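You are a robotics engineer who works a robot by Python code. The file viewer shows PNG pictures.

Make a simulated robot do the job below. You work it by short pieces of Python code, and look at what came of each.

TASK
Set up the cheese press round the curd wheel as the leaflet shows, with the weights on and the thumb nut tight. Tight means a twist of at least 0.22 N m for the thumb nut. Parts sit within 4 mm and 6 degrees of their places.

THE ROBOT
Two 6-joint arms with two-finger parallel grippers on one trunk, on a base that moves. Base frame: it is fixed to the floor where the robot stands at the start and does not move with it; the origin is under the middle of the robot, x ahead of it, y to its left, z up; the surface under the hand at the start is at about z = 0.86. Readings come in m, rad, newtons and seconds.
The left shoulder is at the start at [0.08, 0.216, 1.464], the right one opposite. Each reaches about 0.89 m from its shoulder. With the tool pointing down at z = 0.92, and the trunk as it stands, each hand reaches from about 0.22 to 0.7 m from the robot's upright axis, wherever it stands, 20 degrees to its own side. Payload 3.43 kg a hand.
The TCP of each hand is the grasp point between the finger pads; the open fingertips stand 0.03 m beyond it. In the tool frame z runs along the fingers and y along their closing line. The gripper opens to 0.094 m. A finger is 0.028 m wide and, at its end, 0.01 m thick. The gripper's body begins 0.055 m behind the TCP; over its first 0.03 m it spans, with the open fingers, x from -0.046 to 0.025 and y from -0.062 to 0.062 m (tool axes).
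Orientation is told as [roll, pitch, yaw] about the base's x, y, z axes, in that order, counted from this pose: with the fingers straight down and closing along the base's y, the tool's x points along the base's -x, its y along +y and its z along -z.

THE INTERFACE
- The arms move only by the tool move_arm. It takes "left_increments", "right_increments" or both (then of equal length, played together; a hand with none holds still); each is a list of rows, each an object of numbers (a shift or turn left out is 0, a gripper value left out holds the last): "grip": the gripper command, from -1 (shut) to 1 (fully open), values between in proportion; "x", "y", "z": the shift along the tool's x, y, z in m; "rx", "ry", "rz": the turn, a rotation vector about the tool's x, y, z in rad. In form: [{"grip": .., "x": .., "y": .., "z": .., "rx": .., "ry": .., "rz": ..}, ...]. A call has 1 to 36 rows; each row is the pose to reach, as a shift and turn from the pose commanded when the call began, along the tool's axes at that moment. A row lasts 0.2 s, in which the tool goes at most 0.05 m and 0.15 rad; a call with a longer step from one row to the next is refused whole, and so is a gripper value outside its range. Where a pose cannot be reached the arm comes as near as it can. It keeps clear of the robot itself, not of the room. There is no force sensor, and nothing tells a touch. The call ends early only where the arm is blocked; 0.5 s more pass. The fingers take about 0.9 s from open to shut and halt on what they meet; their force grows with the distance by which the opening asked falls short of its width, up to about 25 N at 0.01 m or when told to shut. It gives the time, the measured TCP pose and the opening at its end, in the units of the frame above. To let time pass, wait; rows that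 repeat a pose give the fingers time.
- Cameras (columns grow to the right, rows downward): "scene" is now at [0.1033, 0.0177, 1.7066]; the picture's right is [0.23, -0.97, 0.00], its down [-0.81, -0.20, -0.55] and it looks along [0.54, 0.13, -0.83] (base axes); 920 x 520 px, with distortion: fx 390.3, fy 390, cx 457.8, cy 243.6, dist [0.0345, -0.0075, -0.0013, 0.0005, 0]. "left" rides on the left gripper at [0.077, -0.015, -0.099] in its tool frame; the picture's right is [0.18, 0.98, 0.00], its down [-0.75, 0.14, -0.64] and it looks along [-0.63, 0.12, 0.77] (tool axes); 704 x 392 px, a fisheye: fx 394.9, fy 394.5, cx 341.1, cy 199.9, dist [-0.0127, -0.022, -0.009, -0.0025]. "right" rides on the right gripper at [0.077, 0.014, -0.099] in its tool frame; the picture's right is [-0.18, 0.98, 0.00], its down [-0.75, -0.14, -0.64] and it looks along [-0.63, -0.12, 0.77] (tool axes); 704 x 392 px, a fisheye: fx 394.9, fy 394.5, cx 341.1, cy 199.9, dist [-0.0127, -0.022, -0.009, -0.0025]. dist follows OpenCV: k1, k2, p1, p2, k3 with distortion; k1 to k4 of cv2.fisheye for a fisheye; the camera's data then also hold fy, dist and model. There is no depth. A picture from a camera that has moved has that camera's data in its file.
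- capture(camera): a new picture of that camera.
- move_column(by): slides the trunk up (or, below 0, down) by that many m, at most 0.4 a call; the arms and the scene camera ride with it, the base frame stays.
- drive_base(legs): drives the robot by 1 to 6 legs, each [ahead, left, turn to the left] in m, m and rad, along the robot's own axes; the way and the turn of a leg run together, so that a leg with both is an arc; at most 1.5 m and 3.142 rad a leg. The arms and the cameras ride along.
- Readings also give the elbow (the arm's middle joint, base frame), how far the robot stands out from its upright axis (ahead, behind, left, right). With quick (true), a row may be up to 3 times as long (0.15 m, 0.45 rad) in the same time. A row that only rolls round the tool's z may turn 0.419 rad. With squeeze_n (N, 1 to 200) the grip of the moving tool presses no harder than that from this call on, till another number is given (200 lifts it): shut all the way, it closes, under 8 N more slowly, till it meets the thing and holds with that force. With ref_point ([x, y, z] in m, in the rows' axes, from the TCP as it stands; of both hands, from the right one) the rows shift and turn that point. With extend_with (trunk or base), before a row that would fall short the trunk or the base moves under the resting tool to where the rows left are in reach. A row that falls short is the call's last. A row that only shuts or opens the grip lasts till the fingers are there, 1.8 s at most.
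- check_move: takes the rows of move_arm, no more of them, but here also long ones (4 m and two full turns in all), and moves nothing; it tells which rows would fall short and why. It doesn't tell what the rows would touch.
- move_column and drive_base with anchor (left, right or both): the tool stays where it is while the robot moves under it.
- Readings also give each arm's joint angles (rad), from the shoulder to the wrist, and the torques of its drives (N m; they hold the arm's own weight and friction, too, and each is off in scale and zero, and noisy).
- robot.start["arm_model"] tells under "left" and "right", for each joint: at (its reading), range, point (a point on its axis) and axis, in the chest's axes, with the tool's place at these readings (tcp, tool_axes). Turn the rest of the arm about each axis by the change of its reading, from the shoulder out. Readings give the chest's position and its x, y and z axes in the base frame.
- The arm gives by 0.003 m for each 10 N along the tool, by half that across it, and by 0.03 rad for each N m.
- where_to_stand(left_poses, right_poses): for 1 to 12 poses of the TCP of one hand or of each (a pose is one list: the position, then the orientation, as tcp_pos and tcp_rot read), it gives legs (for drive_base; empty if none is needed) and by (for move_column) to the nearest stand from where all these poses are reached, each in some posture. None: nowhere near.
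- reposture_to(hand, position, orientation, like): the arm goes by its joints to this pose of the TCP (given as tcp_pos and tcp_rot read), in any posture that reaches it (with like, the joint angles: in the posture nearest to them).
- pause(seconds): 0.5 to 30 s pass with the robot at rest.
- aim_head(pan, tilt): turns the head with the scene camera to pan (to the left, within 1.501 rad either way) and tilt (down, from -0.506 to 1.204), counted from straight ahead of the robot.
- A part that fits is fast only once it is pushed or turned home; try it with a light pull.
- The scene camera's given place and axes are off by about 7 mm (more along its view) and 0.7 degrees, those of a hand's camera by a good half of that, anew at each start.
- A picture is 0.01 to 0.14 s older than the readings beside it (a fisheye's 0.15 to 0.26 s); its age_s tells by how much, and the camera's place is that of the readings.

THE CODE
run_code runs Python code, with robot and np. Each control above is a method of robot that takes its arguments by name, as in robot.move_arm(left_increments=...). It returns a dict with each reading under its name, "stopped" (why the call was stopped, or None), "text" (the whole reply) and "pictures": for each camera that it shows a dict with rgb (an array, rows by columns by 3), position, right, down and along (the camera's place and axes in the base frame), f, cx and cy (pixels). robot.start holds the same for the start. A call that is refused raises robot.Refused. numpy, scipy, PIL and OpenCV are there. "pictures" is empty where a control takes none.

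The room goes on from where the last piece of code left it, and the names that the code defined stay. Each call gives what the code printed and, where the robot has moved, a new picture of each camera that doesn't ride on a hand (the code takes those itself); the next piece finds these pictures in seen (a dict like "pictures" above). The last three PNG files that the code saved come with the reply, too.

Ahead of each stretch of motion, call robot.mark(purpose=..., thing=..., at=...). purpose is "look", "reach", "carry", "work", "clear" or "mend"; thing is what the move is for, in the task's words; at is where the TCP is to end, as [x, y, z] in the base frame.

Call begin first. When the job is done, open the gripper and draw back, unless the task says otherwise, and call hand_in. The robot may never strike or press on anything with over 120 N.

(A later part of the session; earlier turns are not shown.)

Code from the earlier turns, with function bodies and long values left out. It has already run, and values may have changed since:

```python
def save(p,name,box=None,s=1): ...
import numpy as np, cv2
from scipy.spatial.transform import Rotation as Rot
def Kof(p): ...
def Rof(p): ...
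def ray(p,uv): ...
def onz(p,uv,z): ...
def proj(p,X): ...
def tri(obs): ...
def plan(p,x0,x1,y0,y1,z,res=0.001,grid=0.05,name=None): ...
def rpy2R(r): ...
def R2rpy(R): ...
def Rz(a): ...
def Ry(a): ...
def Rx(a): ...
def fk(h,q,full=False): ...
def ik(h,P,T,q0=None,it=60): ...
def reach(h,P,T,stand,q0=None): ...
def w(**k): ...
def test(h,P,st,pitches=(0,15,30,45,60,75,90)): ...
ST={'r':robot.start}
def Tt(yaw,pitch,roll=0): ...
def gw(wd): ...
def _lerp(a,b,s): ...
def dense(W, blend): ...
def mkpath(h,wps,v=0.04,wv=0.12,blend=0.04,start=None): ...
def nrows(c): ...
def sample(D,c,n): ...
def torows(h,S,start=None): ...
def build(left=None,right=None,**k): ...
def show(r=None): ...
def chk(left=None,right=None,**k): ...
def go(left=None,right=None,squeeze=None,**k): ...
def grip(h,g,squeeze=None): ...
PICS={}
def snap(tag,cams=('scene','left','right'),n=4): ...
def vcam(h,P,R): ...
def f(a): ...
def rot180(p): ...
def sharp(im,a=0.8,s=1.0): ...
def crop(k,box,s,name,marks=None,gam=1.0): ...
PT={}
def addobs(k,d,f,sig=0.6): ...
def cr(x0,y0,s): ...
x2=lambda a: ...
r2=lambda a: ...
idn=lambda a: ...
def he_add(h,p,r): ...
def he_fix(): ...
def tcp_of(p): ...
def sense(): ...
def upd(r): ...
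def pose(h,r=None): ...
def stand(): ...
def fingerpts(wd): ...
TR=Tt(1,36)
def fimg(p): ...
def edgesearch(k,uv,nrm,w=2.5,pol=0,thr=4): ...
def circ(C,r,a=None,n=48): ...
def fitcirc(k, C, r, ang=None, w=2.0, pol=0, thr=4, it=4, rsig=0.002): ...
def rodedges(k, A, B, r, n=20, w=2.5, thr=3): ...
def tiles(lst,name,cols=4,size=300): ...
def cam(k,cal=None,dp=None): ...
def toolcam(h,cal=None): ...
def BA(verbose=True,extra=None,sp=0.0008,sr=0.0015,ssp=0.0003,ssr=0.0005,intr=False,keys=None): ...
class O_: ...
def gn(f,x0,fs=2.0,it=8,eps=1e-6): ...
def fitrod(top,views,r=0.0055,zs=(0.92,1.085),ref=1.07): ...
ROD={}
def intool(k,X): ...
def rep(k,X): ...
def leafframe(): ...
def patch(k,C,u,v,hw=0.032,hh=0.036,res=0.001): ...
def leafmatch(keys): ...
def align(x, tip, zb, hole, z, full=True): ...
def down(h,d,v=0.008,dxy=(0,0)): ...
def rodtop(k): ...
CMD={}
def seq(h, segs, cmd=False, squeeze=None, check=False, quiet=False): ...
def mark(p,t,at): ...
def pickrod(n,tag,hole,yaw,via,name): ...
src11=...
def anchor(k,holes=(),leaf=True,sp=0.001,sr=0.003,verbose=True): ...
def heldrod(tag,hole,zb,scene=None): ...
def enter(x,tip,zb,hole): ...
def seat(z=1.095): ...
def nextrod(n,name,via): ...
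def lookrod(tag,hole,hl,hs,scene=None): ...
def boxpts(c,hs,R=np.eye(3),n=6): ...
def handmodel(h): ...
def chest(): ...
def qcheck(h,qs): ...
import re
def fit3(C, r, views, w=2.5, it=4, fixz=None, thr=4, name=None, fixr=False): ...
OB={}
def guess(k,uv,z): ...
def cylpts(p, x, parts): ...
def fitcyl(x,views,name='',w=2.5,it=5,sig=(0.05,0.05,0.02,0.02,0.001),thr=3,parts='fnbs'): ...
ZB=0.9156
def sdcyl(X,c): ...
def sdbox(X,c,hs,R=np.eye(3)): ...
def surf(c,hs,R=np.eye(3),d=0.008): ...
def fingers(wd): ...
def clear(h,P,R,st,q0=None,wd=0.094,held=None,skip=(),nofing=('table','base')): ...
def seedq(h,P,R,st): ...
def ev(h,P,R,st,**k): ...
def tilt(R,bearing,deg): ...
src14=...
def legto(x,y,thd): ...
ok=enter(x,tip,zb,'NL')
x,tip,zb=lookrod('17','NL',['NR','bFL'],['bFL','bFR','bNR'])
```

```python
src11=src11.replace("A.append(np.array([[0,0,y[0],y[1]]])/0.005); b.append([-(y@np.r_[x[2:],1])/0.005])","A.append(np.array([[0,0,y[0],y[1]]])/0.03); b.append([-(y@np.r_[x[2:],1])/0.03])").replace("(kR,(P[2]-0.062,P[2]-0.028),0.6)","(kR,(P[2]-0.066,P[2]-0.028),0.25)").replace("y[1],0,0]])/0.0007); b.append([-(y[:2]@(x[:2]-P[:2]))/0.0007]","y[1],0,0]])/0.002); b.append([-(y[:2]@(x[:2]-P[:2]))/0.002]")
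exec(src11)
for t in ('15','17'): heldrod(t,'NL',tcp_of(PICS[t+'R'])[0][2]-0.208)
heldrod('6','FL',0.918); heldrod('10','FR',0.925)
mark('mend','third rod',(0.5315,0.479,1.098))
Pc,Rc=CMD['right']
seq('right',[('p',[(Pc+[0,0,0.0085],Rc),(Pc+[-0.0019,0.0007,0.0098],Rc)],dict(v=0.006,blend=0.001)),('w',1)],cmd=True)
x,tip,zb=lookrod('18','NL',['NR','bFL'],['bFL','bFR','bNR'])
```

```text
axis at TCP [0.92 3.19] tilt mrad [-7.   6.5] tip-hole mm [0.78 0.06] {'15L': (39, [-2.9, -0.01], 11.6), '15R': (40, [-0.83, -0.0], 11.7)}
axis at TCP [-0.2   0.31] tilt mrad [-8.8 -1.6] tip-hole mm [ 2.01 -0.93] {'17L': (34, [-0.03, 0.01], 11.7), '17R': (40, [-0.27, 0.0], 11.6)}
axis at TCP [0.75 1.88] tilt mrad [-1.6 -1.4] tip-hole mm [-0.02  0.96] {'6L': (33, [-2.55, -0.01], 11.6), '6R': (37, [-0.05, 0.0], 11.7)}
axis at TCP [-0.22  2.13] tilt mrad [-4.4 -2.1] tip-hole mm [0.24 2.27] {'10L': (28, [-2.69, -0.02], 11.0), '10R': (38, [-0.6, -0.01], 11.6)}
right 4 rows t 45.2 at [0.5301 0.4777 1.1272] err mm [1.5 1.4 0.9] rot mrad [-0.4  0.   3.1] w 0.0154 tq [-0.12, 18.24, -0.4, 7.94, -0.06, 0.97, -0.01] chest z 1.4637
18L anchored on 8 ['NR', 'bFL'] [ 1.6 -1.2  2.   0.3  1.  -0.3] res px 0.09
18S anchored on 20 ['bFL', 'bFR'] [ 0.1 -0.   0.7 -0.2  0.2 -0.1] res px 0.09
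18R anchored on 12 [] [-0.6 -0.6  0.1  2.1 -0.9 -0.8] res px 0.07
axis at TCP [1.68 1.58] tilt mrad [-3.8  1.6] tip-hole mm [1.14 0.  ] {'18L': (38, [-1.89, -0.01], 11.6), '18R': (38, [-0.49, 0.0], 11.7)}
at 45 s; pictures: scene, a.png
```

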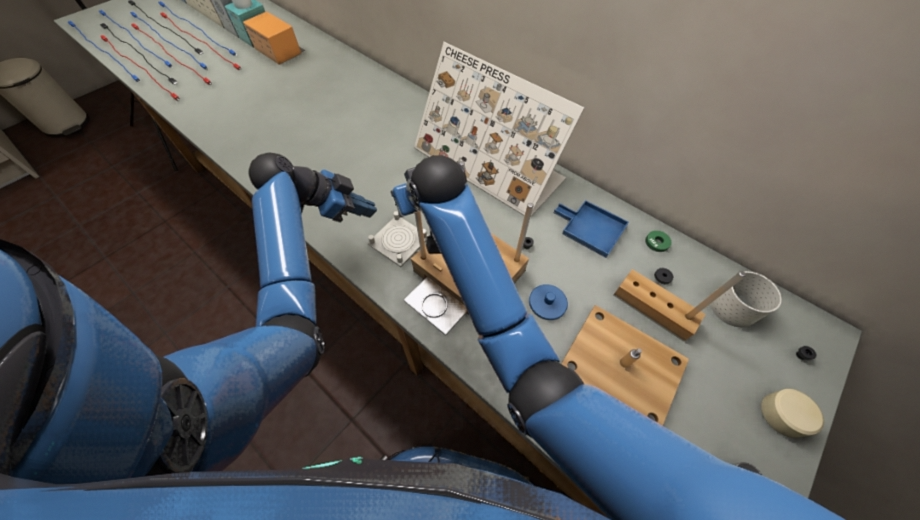

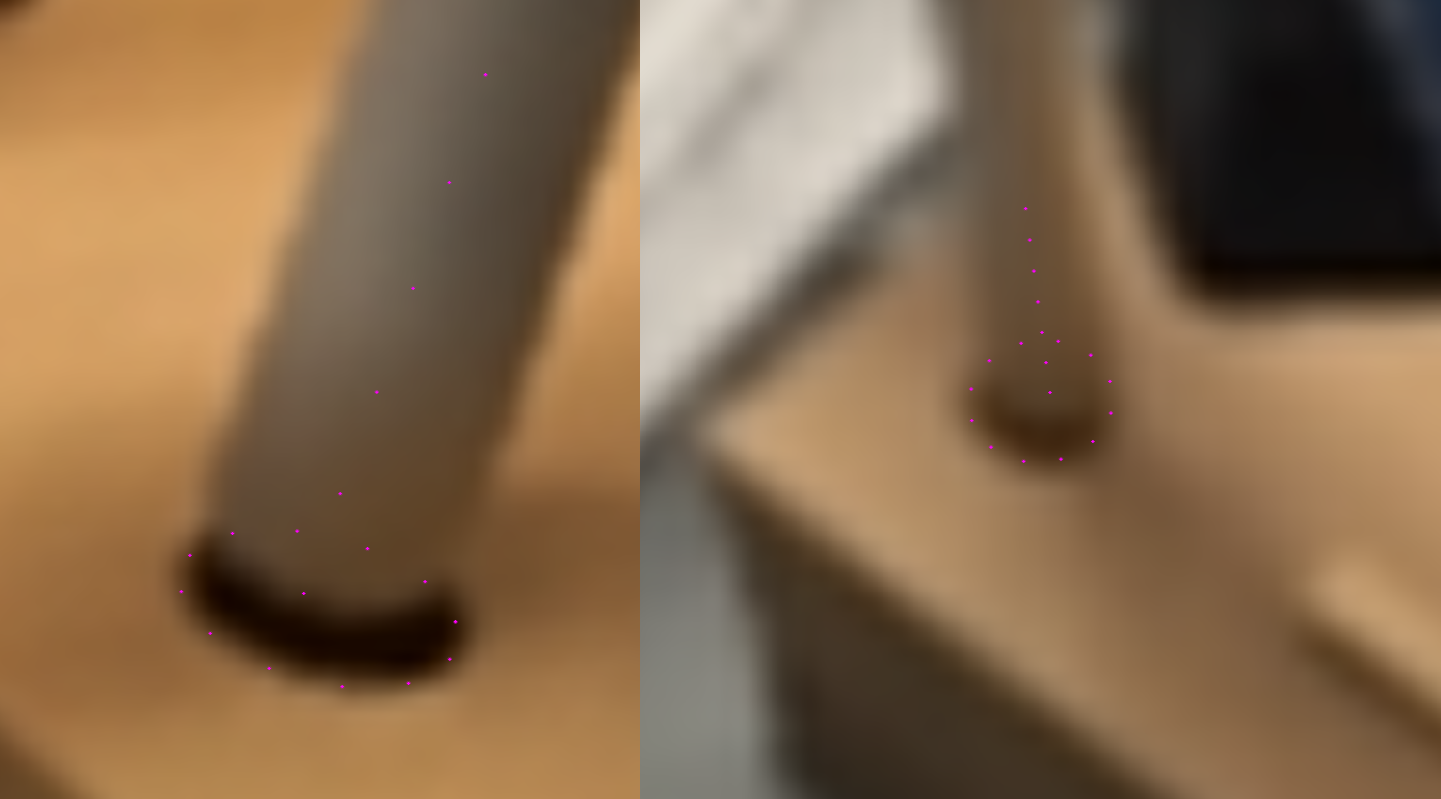

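```python
def enter(tip,zb,hole,gain=1.1):
    Pc,Rc=CMD['right']; d=(PT[hole][:2]-tip)*gain; z0=pose('right')[0][2]
    A=Pc+np.r_[d,min(0,0.9195-zb)]; B=Pc+np.r_[d,0.9095-zb]
    seq('right',[('p',[(A,Rc)],dict(v=0.006)),('p',[(B,Rc)],dict(v=0.005))],cmd=True)
    return (z0-pose('right')[0][2])>(zb-0.9095)-0.0025
mark('carry','third rod',(0.5315,0.479,1.098))
ok=enter(tip,zb,'NL'); snap('19',('right',)); print(ok,rodtop('18R'),rodtop('19R'))
if ok and abs(rodtop('18R')-rodtop('19R'))<1: seat(1.0935)
```

```text
right 5 rows t 46.6 at [0.5287 0.4781 1.1164] err mm [ 1.3  1.8 -0.2] rot mrad [-2.   0.3  1.6] w 0.0154 tq [-0.39, 18.84, -0.49, 8.13, -0.13, 0.89, -0.04] chest z 1.4637
True 266.4790426945763 266.4811949915953
right 5 rows t 47.8 at [0.5308 0.4783 1.0975] err mm [3.4 2.  4. ] rot mrad [ 2.2 -1.3  0.7] w 0.0154 tq [-1.14, 15.4, -0.42, 6.03, 0.05, 0.26, 0.04] chest z 1.4641
at 48 s; pictures: scene
```

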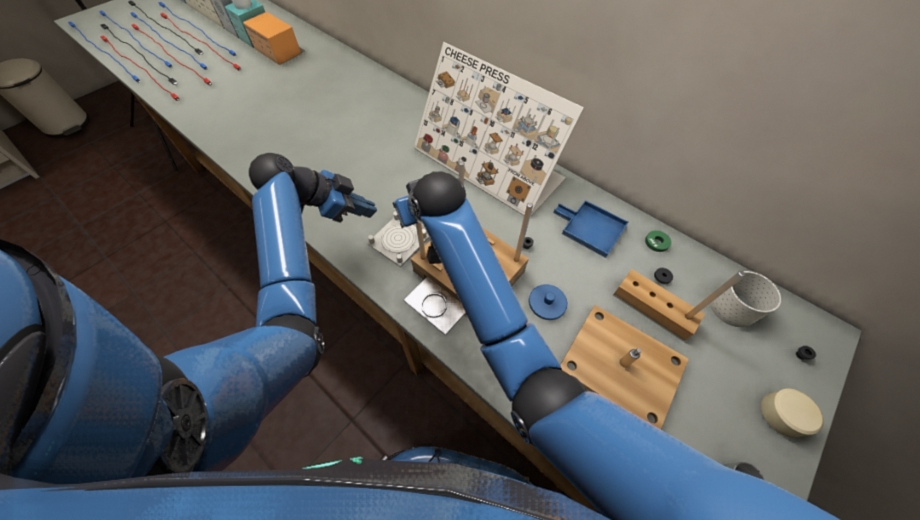

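```python
def envcheck(h,S,held=None,skip=(),st=None,wd=None,verbose=True,first=0,q=None):
    st=st or stand(); q=ST['r'][h+'_joint angles'] if q is None else q; best=(9,); out=[]
    for i,(p,r,g) in enumerate(S):
        for s in ((0.5,1) if i else (1,)):
            a=_lerp(S[i-1],S[i],s) if i else S[0]
            o=clear(h,a[0],a[1],st,q,wd=wd if wd is not None else (a[2]+1)/2*0.094,held=held,skip=skip); q=o['q']
            if i>=first and o['clr']<best[0]: best=(o['clr'],o['who'],i)
        out.append('%d%s'%(round(o['clr']*1000),'' if o['e']<1e-3 and o['mg']>0.02 else '!'))
    if verbose: print('clearance',' '.join(out),'min',round(best[0]*1000,1),best[1:])
    return best[0]
def nextrod(n,name,via):
    P,R=pose('right'); Pc,Rc=CMD['right']; Pu=np.r_[(Pc[:2]*2+P[:2])/3,P[2]+0.001]
    x=ROD[n]; G=np.array([x[0],x[1],1.072]); pre=G-TR[:,2]*0.055
    segs=[('p',[(Pu,Rc)],dict(v=0.02)),('g',gw(0.025)),('p',[(Pu-Rc[:,2]*0.07,Rc)]+via+[(pre-TR[:,2]*0.03,TR),(pre,TR)],dict(blend=[0.02]+[0.1]*len(via)+[0.02]))]
    S=seq('right',segs,cmd=True,check=True); envcheck('right',S,skip=('rNL','rNR'))
    mark('reach',name,G); seq('right',segs,cmd=True)
nextrod('rod4','fourth rod',[((0.59,0.24,1.165),Tt(40,36))])
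snap('20'); save(rot180(PICS['20R']),'b.png',s=2)
```

```text
20 rows: every row is in reach
clearance 104 98 103 114 118 115 88 66 63 73 83 105 135 165 167 168 168 168 169 169 min 61.8 ('rFR:fing/held', 8)
right 20 rows t 52.5 at [ 0.7758 -0.0451  1.1172] err mm [6.7 1.4 0.7] rot mrad [0.3 2.8 3.6] w 0.0246 tq [-0.48, 10.34, -0.42, 6.63, -0.2, 0.78, -0.02] chest z 1.4641
at 52 s; pictures: scene, b.png
```

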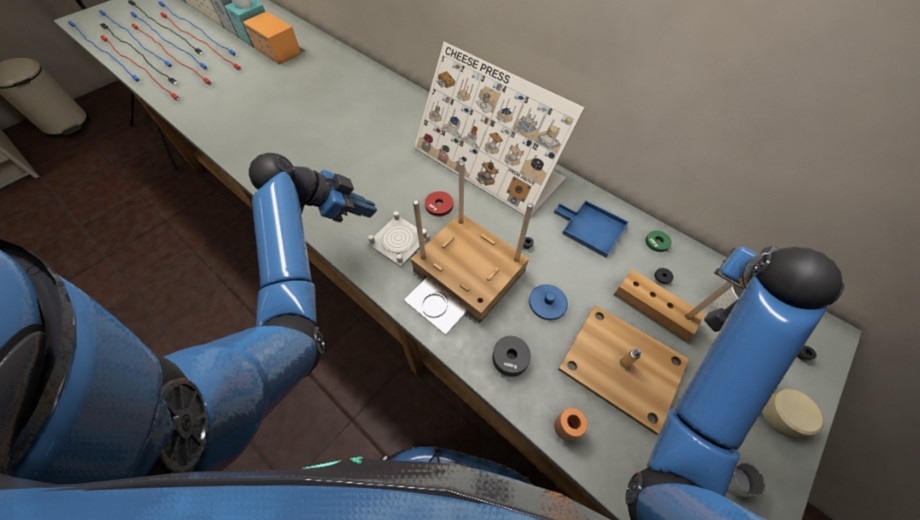

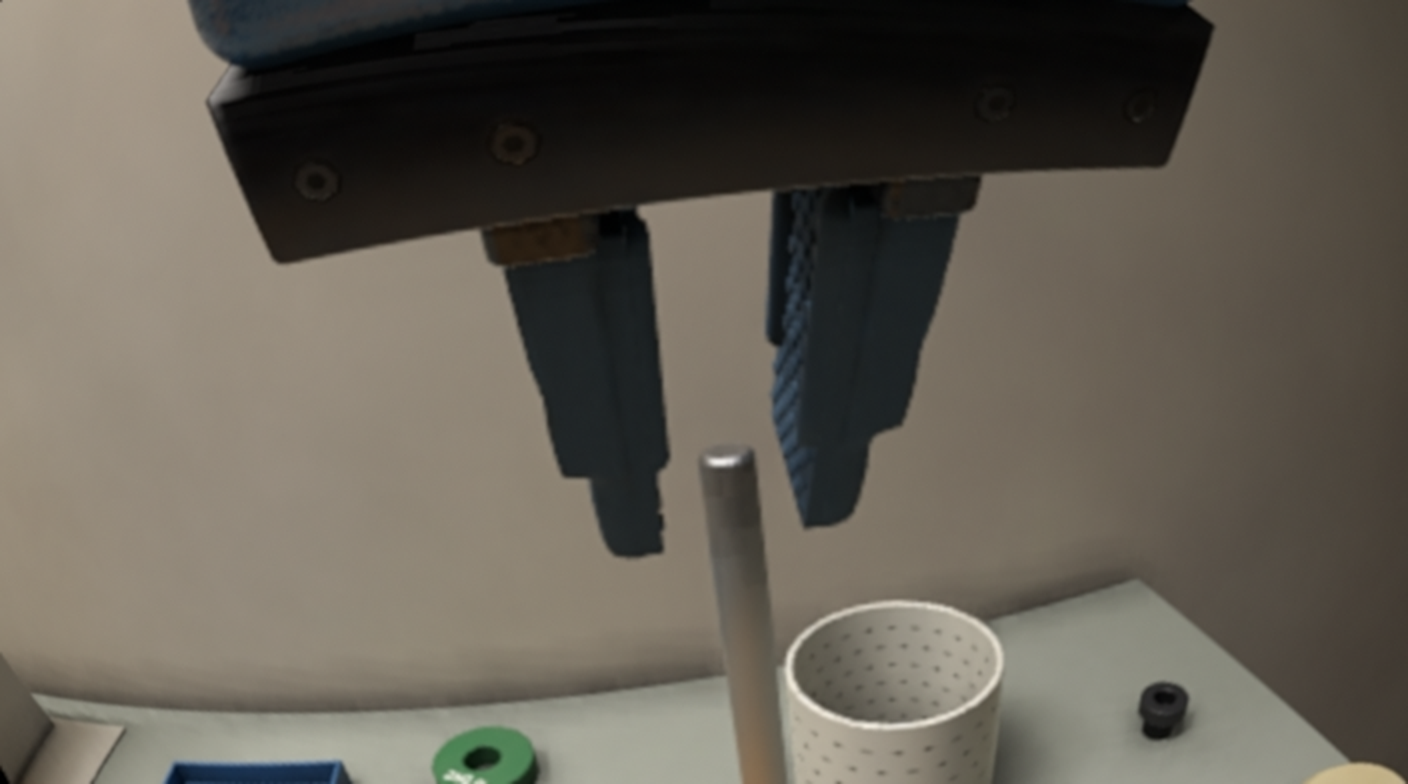

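```python
pickrod('rod4','20','NR',58,[((0.66,0.15,1.165),0.5)],'fourth rod')
x,tip,zb=lookrod('21','NR',['NR','bFL'],['bFL','bFR','bNR'])
```

```text
rod off 0.0011787241978326313 [-0.082  -0.9966  0.0088] 15
right 4 rows t 53.9 at [ 0.8014 -0.0474  1.0732] err mm [ 0.2 -0.6 -0.3] rot mrad [-7.6 -4.2  4.6] w 0.0156 tq [-0.18, 11.14, -0.49, 7.02, -0.08, 0.66, -0.02] chest z 1.4641
pitch 35.692991803920506
right 15 rows t 57.4 at [0.5287 0.3099 1.1352] err mm [-4.4  2.1  2.5] rot mrad [ 8.1  5.4 -0.9] w 0.0156 tq [0.28, 12.55, -0.32, 7.24, -0.02, 0.88, -0.02] chest z 1.4636
21L anchored on 8 ['NR', 'bFL'] [ 2.2 -1.7 -0.6 -0.1  0.6 -2.3] res px 0.1
21S anchored on 21 ['bFL', 'bFR', 'bNR'] [ 0.1 -0.   0.6 -0.2  0.2  0.1] res px 0.09
21R anchored on 4 [] [-0.1 -0.1  0.2  0.8 -0.6 -0.9] res px 0.05
axis at TCP [1.12 1.64] tilt mrad [  0.3 -10.1] tip-hole mm [-3.84  4.95] {'21L': (25, [-9.96, -0.02], 11.6), '21R': (40, [-0.41, -0.0], 11.6)}
at 57 s; pictures: scene, a.png
```

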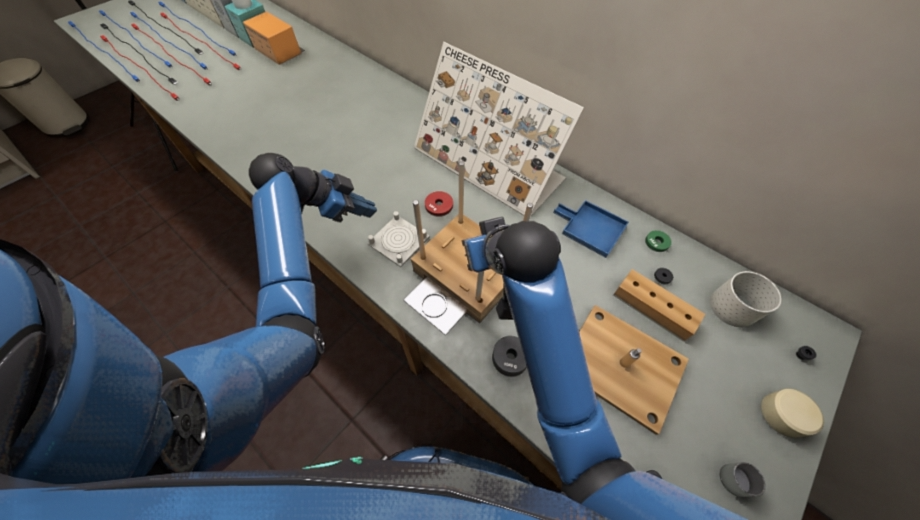

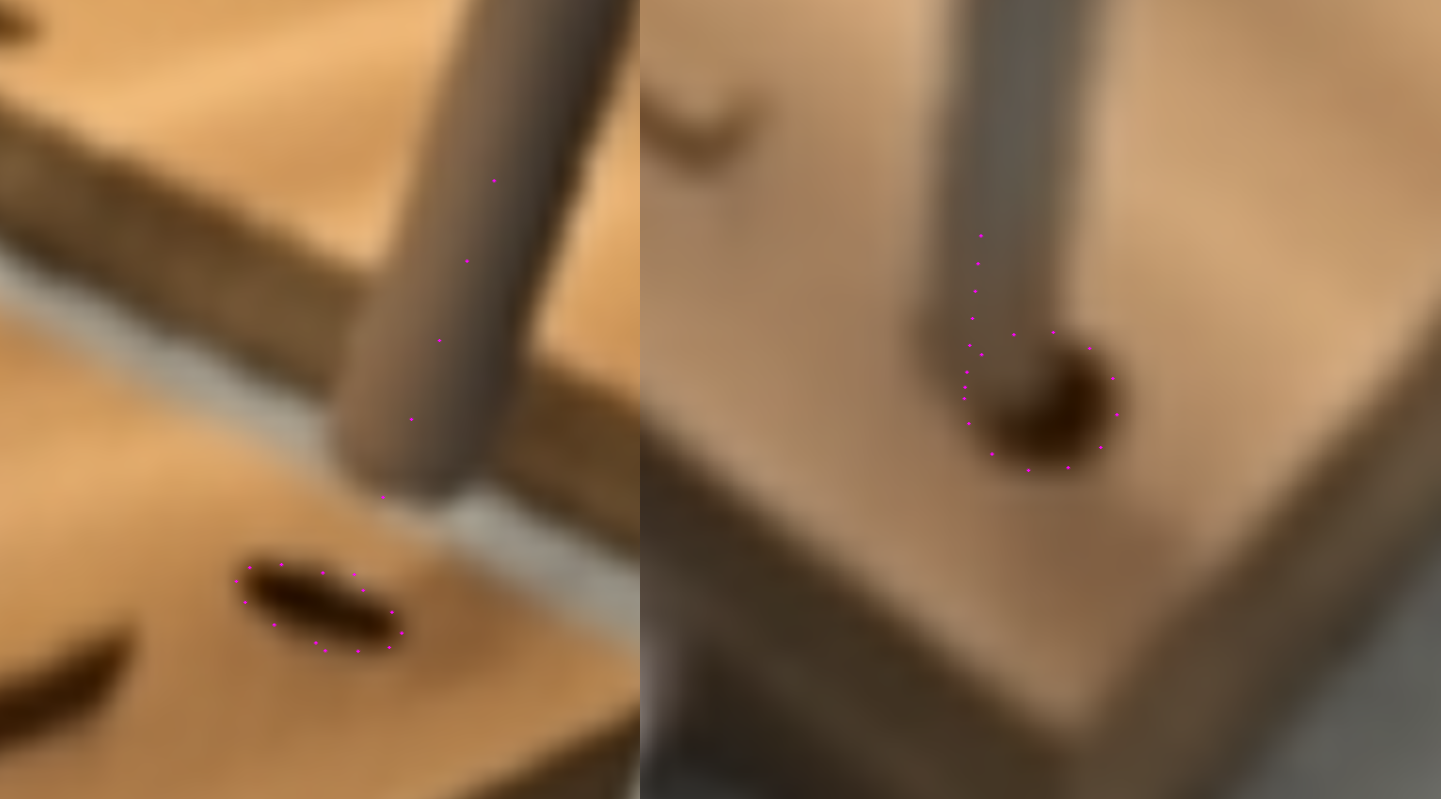

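```python
def tipoff(tag,hole,zb,views):
    A=[];b=[]
    for c,z0,z1 in views:
        k=tag+c; x=np.r_[PT[hole][:2]]; best=None
        for dx in (-0.004,-0.002,0,0.002,0.004):
            v=PT[hole]-cam(k)['position']; s=np.array([v[1],-v[0]]); s/=np.linalg.norm(s)
            e=rodedges(k,np.r_[x+s*dx,zb+z0],np.r_[x+s*dx,zb+z1],0.00575,n=40,w=2)
            if best is None or len(e['mid'])>len(best[1]['mid']): best=(dx,e)
        dx,e=best; pf=np.polyfit(e['X'][:,2]-zb,e['mid'],1); m=dx+np.median(e['mid']-np.clip(pf[0],-0.012,0.012)*(e['X'][:,2]-zb))
        print(k,len(e['mid']),'off',round(m*1000,2),'along',s,'slope',round(pf[0]*1000,1),'wd',np.median(e['wd']).round(4)); A.append(s); b.append(m)
    d=np.linalg.lstsq(np.array(A),np.array(b),rcond=None)[0]; print('tip-hole',d*1000); return PT[hole][:2]+d
tip=tipoff('21','NR',zb,[('L',0.003,0.06),('S',0.008,0.09)])
```

```text
21L 33 off 1.81 along [-0.9136 -0.4067] slope -4.5 wd 0.0116
21S 40 off -4.81 along [ 0.5487 -0.836 ] slope 3.6 wd 0.0112
tip-hole [-3.5168  3.4394]
at 57 s; pictures: none, as the robot has not moved
```

```python
Pc,Rc=CMD['right']; d=PT['NR'][:2]-tip
seq('right',[('p',[(Pc+np.r_[d,0.9195-zb],Rc)],dict(v=0.007)),('w',1)],cmd=True)
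x,tip,zb=lookrod('22','NR',['bFL'],['bFL','bFR','bNR'])
tip=tipoff('22','NR',zb,[('L',0.005,0.06),('S',0.012,0.09)])
if np.linalg.norm(tip-PT['NR'][:2])<0.002:
    ok=enter(tip,zb,'NR'); snap('23',('right',)); print(ok,rodtop('22R'),rodtop('23R'))
    if ok and abs(rodtop('22R')-rodtop('23R'))<1: seat(CMD['right'][0][2]-(pose('right')[0][2]-1.0945))
```

```text
right 4 rows t 58.4 at [0.5351 0.3055 1.127 ] err mm [-1.5  1.   2.1] rot mrad [ 7.8  5.9 -0.3] w 0.0156 tq [-0.1, 11.4, -0.24, 7.02, -0.1, 0.98, 0.01] chest z 1.4631
22L anchored on 7 ['bFL'] [ 0.8 -0.5  0.1  1.4  1.4 -1.9] res px 0.07
22S anchored on 21 ['bFL', 'bFR', 'bNR'] [ 0.1 -0.   0.6 -0.2  0.1  0.1] res px 0.09
22R anchored on 4 [] [-0.1  0.2 -0.1 -0.9 -0.6 -1. ] res px 0.02
axis at TCP [1.21 1.67] tilt mrad [ 1.7 -9.9] tip-hole mm [2.39 0.47] {'22L': (29, [-6.91, -0.02], 11.6), '22R': (40, [-0.34, -0.0], 11.7)}
22L 35 off -2.13 along [-0.9134 -0.407 ] slope -2.1 wd 0.0115
22S 40 off 0.59 along [ 0.5466 -0.8374] slope 10.8 wd 0.0114
tip-hole [2.0529 0.6357]
at 58 s; pictures: scene, a.png
```

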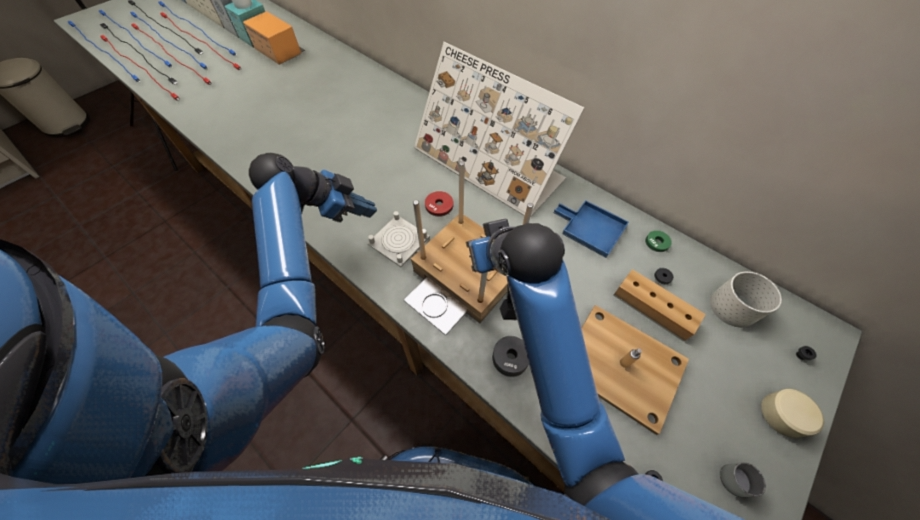

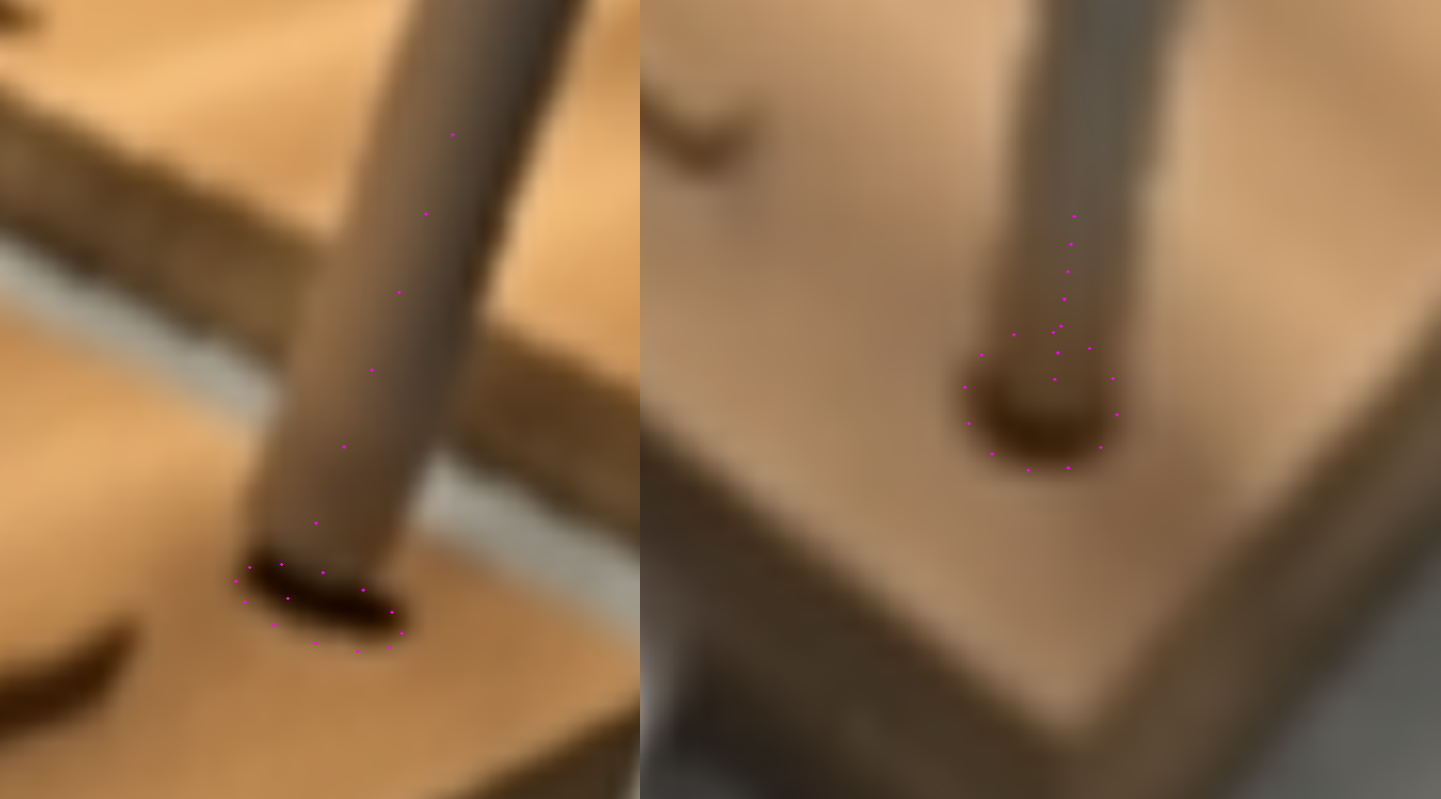

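```python
ok=enter(tip+[0.0002,0.0001],zb,'NR',gain=1.0); snap('23',('right',)); print(ok,rodtop('22R'),rodtop('23R'))
if ok and abs(rodtop('22R')-rodtop('23R'))<1: seat(CMD['right'][0][2]-(pose('right')[0][2]-1.0945))
```

```text
right 5 rows t 59.7 at [0.5348 0.3037 1.1185] err mm [0.4 0.  3.1] rot mrad [ 7.8  4.9 -3.5] w 0.0156 tq [-0.38, 11.14, -0.4, 7.41, -0.18, 0.97, 0.03] chest z 1.4631
True 263.4350758123357 263.43615578513527
right 5 rows t 60.9 at [0.5328 0.3073 1.0983] err mm [-1.5  3.6  6.9] rot mrad [12.1 -1.1 -1.8] w 0.0156 tq [0.25, 7.56, -0.29, 4.46, -0.39, -0.33, 0.06] chest z 1.4634
at 61 s; pictures: scene
```

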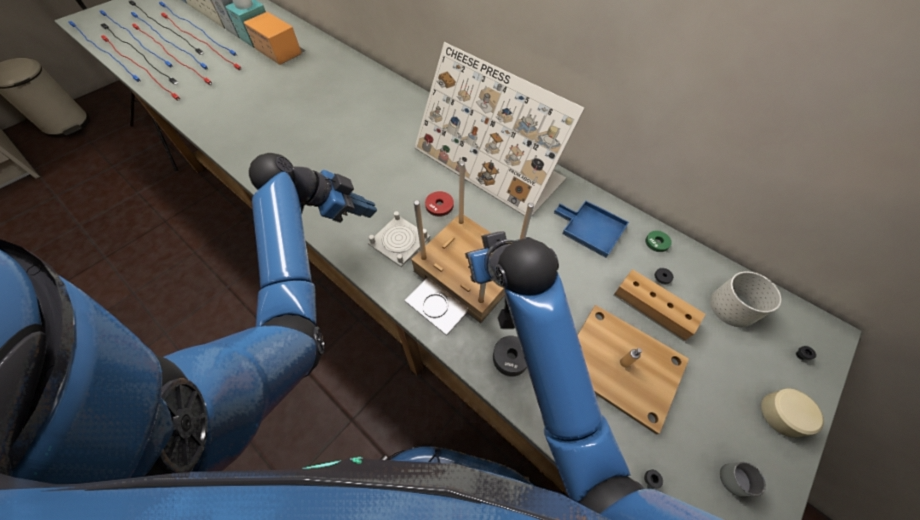

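```python
snap('24',('scene',)); anchor('24S',['bFL','bFR','bNR'])
def shift(k1,k2,C,hw=0.03):
    a=patch(k1,np.array(C),np.array([0,-1.,0]),np.array([1.,0,0]),hw,hw,0.0005)[0]; b=patch(k2,np.array(C),np.array([0,-1.,0]),np.array([1.,0,0]),hw,hw,0.0005)[0]
    M=cv2.matchTemplate(b,a[12:-12,12:-12],cv2.TM_CCOEFF_NORMED); y,x=np.unravel_index(M.argmax(),M.shape); return ((12-y)*0.5,(12-x)*0.5,round(float(M.max()),3))
for C in ((0.44,0.455,0.861),(0.44,0.335,0.861),(0.6,0.46,0.92)): print(shift('14S','24S',C,0.02),shift('20S','24S',C,0.02))
TL=[]
print(onz(cam('0L'),x2(np.array([814,346.])),0.868),onz(cam('1S'),cr(250,130,5)(np.array([446,737.])),0.868))
ring=fit3((0.471,0.394,0.868),0.0275,['0L','1S','20S'],name='ring')
OB['cup']=fitcyl(OB['cup'],['0S','13S','24S'],'cup',parts='fbs')
tiles(TL,'a.png',3,400)
```

```text
24S anchored on 21 ['bFL', 'bFR', 'bNR'] [ 0.1  0.   0.5 -0.2  0.1  0.1] res px 0.09
(np.float64(-0.5), np.float64(-1.5), 0.995) (np.float64(-0.5), np.float64(-2.0), 0.992)
(np.float64(0.0), np.float64(-1.0), 0.996) (np.float64(0.0), np.float64(-1.5), 0.996)
(np.float64(0.5), np.float64(-0.5), 0.99) (np.float64(0.5), np.float64(-1.0), 0.986)
[0.4746 0.394  0.868 ] [0.4753 0.3936 0.868 ]
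ring [0.4693 0.392  0.8682 0.0278] rms 0.37 [('0L', 43), ('1S', 36), ('20S', 37)]
cup      [ 0.5842 -0.2465  0.9011  0.0247  0.8594] rms 0.26 [('0S', 46), ('13S', 51), ('24S', 48)]
at 61 s; pictures: a.png
```

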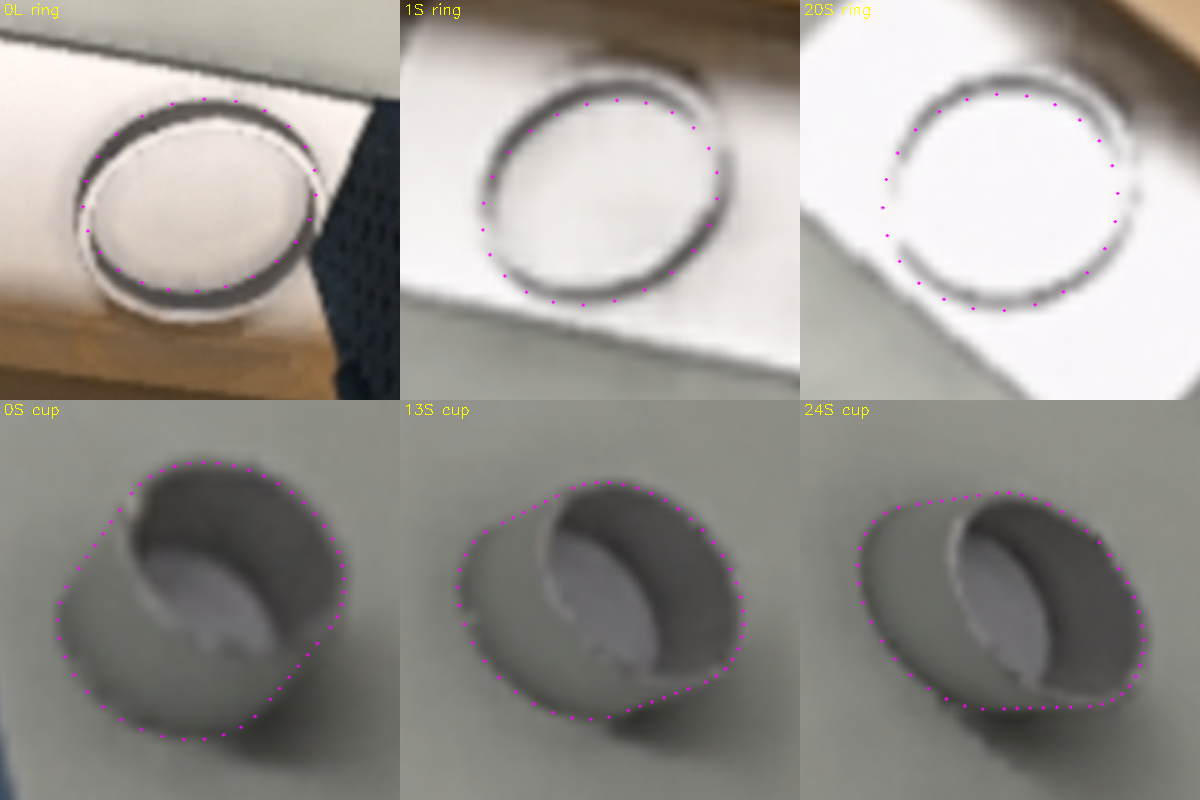

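```python
P,R=pose('right'); Pc,Rc=CMD['right']
# re-base the tracked command on the free-hand offset seen before the push
Rf=Rot.from_rotvec([0.0078,0.005,-0.002]).as_matrix(); CMD['right']=(Pc+[0,0.0005,0.0028],Rf@Rc); Pc,Rc=CMD['right']
Pu=np.r_[(Pc[:2]+2*P[:2])/3,P[2]]
cupxy=OB['cup'][:2]; TC=Tt(-20,0); pre=np.r_[cupxy,0.965]
segs=[('p',[(Pu,Rc)],dict(v=0.02)),('g',gw(0.027)),('p',[(Pu-Rc[:,2]*0.07,Rc),((0.55,0.08,1.10),Tt(25,20),gw(0.07)),(pre+[0,0.01,0.04],TC,gw(0.075)),(pre,TC)],dict(blend=[0.02,0.1,0.04]))]
S=seq('right',segs,cmd=True,check=True); c=envcheck('right',S,first=4)
if c>0:
    mark('reach','cup',np.r_[cupxy,0.9]); seq('right',segs,cmd=True)
    snap('25'); save(rot180(PICS['25L']),'a.png',s=2); save(rot180(PICS['25R']),'b.png',s=2)
```

```text
20 rows: right hand would fall short: row 16, 17, 18 (row 16: joint 5 at its end (1 is at the shoulder); short by 0.019 m and 0.052 rad; another posture of the arm reaches the last pose; with extend_with the robot looks for a place from which the rows are in reach)
clearance -7 3 3 12 30 55 86 117 143 122 109! 106! 95! 88! 96! 100! 87! 74! 50 36 min 17.9 ('rNR:fing/held', 4)
Traceback (most recent call last):
  File "code63", line 10, in <module>
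    mark('reach','cup',np.r_[cupxy,0.9]); seq('right',segs,cmd=True)
                                          ~~~^^^^^^^^^^^^^^^^^^^^^^^
RuntimeError: right hand would fall short: row 16, 17, 18 (row 16: joint 5 at its end (1 is at the shoulder); short by 0.019 m and 0.052 rad; another posture of the arm reaches the last pose; with extend_with the robot looks for a place from which the rows are in reach)
at 61 s; pictures: scene
```

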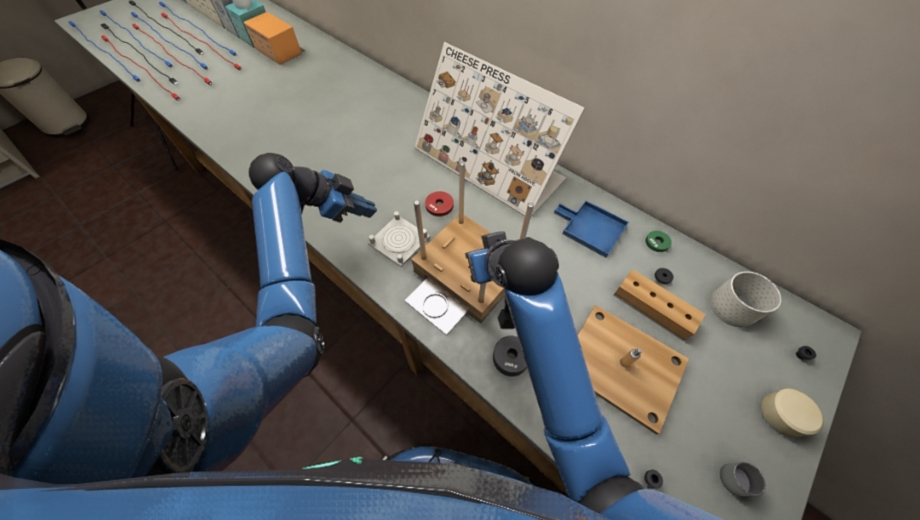

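```python
TC=Tt(-20,12); Gc=np.r_[cupxy,0.899]; pre=Gc-TC[:,2]*0.06
segs=[('p',[(Pu,Rc)],dict(v=0.02)),('g',gw(0.027)),('p',[(Pu-Rc[:,2]*0.07,Rc),((0.62,0.05,1.06),Tt(20,26),gw(0.06)),(pre-TC[:,2]*0.04,TC,gw(0.075)),(pre,TC)],dict(blend=[0.02,0.12,0.04]))]
S=seq('right',segs,cmd=True,check=True); c=envcheck('right',S,first=4)
if c>0.01:
    mark('reach','cup',Gc); seq('right',segs,cmd=True)
    snap('25'); save(rot180(PICS['25L']),'a.png',s=2); save(rot180(PICS['25R']),'b.png',s=2)
```

```text
20 rows: right hand would fall short: row 16, 17, 18, 19, 20 (row 16: the arm would meet the robot's body; short by 0.034 m and 0.087 rad; the last pose is in reach with the trunk moved by -0.1 m; with extend_with the robot looks for a place from which the rows are in reach)
clearance -7 3 3 12 25 53 87 120 120 89 72 69 60 61 79 87 74 65 44 30 min 15.3 ('rNR:fing/held', 4)
Traceback (most recent call last):
  File "code64", line 6, in <module>
    mark('reach','cup',Gc); seq('right',segs,cmd=True)
                            ~~~^^^^^^^^^^^^^^^^^^^^^^^
RuntimeError: right hand would fall short: row 16, 17, 18, 19, 20 (row 16: the arm would meet the robot's body; short by 0.034 m and 0.087 rad; the last pose is in reach with the trunk moved by -0.1 m; with extend_with the robot looks for a place from which the rows are in reach)
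at 61 s; pictures: scene
```

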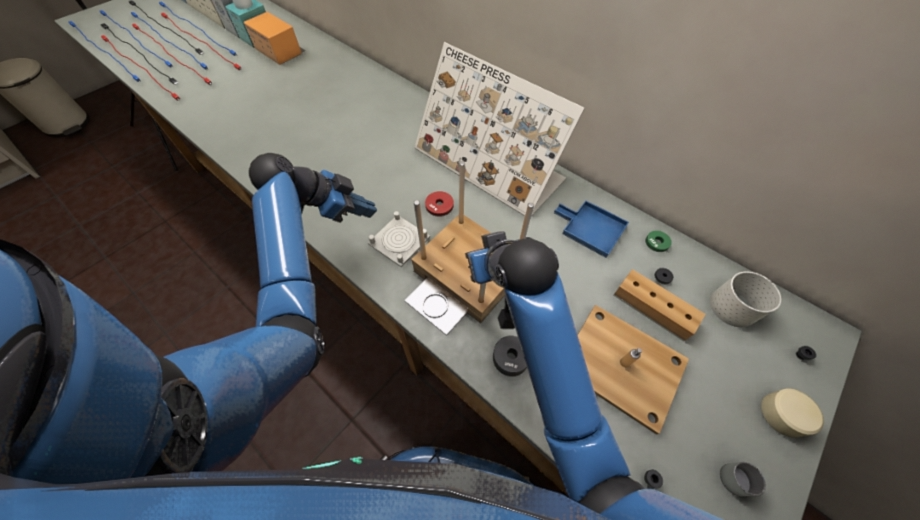

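```python
q0=np.array(ST['r']['right_joint angles']); SELF={}
for j2 in (-0.6,-0.5,-0.4,-0.3,-0.25,-0.2,-0.15,-0.1,-0.05):
    qa=np.array([-0.2,j2,0,1.6,0,-1.3,0]); qm=q0.copy(); qm[0]=-0.2
    base=[qm]+[qm+(qa-qm)*s for s in (0.33,0.66,1)]; js=np.arange(-0.15,1.7,0.06)
    tx=qcheck('right',base+[np.r_[j,qa[1:]] for j in js]); m=re.search(r'\(row (\d+): ([^;]*)',tx)
    print(j2,(round(float(np.degrees(-js[max(int(m.group(1))-5,0)]))),int(m.group(1)),m.group(2)) if m else 'free')
for pt in (0,6,12):
    print(pt,[np.round(ev('right',np.r_[cupxy,z],Tt(-20,pt),stand())['q'],2).tolist() for z in (0.9,0.96,1.0)])
```

```text
-0.6 (-19, 13, "the arm would meet the robot's body")
-0.5 (-22, 14, "the arm would meet the robot's body")
-0.4 (-26, 15, "the arm would meet the robot's body")
-0.3 (-33, 17, "the arm would meet the robot's body")
-0.25 (-43, 20, "the arm would meet the robot's body")
-0.2 free
-0.15 free
-0.1 free
-0.05 free
0 [[0.93, -0.13, 0.0, 1.83, -0.0, -1.7, -0.1], [0.93, -0.11, 0.0, 2.0, -0.0, -1.89, -0.1], [0.93, -0.08, 0.0, 2.1, -0.0, -2.01, -0.1]]
6 [[0.94, -0.18, 0.0, 1.88, 0.01, -1.59, -0.11], [0.94, -0.17, 0.0, 2.05, 0.01, -1.78, -0.11], [0.94, -0.14, 0.0, 2.16, 0.01, -1.92, -0.11]]
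12 [[0.95, -0.24, 0.0, 1.92, 0.02, -1.47, -0.12], [0.95, -0.23, 0.0, 2.1, 0.02, -1.66, -0.11], [0.95, -0.2, 0.0, 2.2, 0.03, -1.8, -0.11]]
at 61 s; pictures: scene
```

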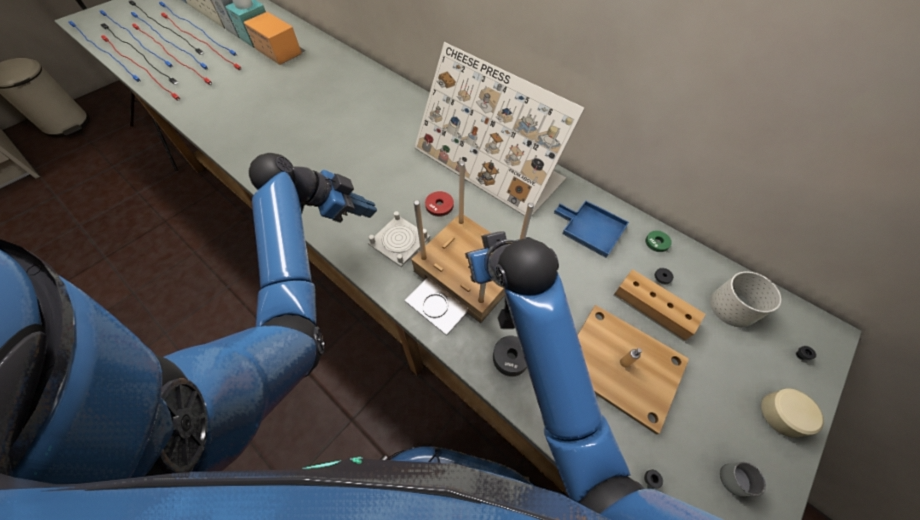

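```python
src14=src14.replace("selfok=inw<53 and not (q[1]<-0.25 and inw<-15)","selfok=inw<54 and (q[1]>-0.205 or inw>np.interp(q[1],[-0.6,-0.5,-0.4,-0.3,-0.25,-0.205],[-14,-17,-21,-28,-37,-45]))"); exec(src14)
TC=Tt(-20,3); Gc=np.r_[cupxy,0.899]; pre=Gc+[0,0,0.058]
segs=[('p',[(Pu,Rc)],dict(v=0.02)),('g',gw(0.027)),('p',[(Pu-Rc[:,2]*0.07,Rc),((0.65,0.04,1.06),Tt(20,22),gw(0.06)),(pre+[0.01,0.02,0.03],Tt(-18,5),gw(0.075)),(pre,TC)],dict(blend=[0.02,0.12,0.03]))]
S=seq('right',segs,cmd=True,check=True); c=envcheck('right',S,first=4)
if c>0.01:
    mark('reach','cup',Gc); seq('right',segs,cmd=True)
    snap('25'); save(rot180(PICS['25L']),'a.png',s=2); save(rot180(PICS['25R']),'b.png',s=2)
```

```text
20 rows: every row is in reach
clearance -7 3 3 13 24 53 86 121 124 93 75 65 53 48 64 86 67 57 38 29 min 15.0 ('rNR:fing/held', 4)
right 20 rows t 66.0 at [ 0.583  -0.246   0.9578] err mm [-1.1  0.6  0.8] rot mrad [ 1.6  0.5 -3.8] w 0.0754 tq [-0.41, 5.58, -0.34, 6.42, 0.0, 0.16, 0.01] chest z 1.4642
at 66 s; pictures: scene, a.png, b.png
```

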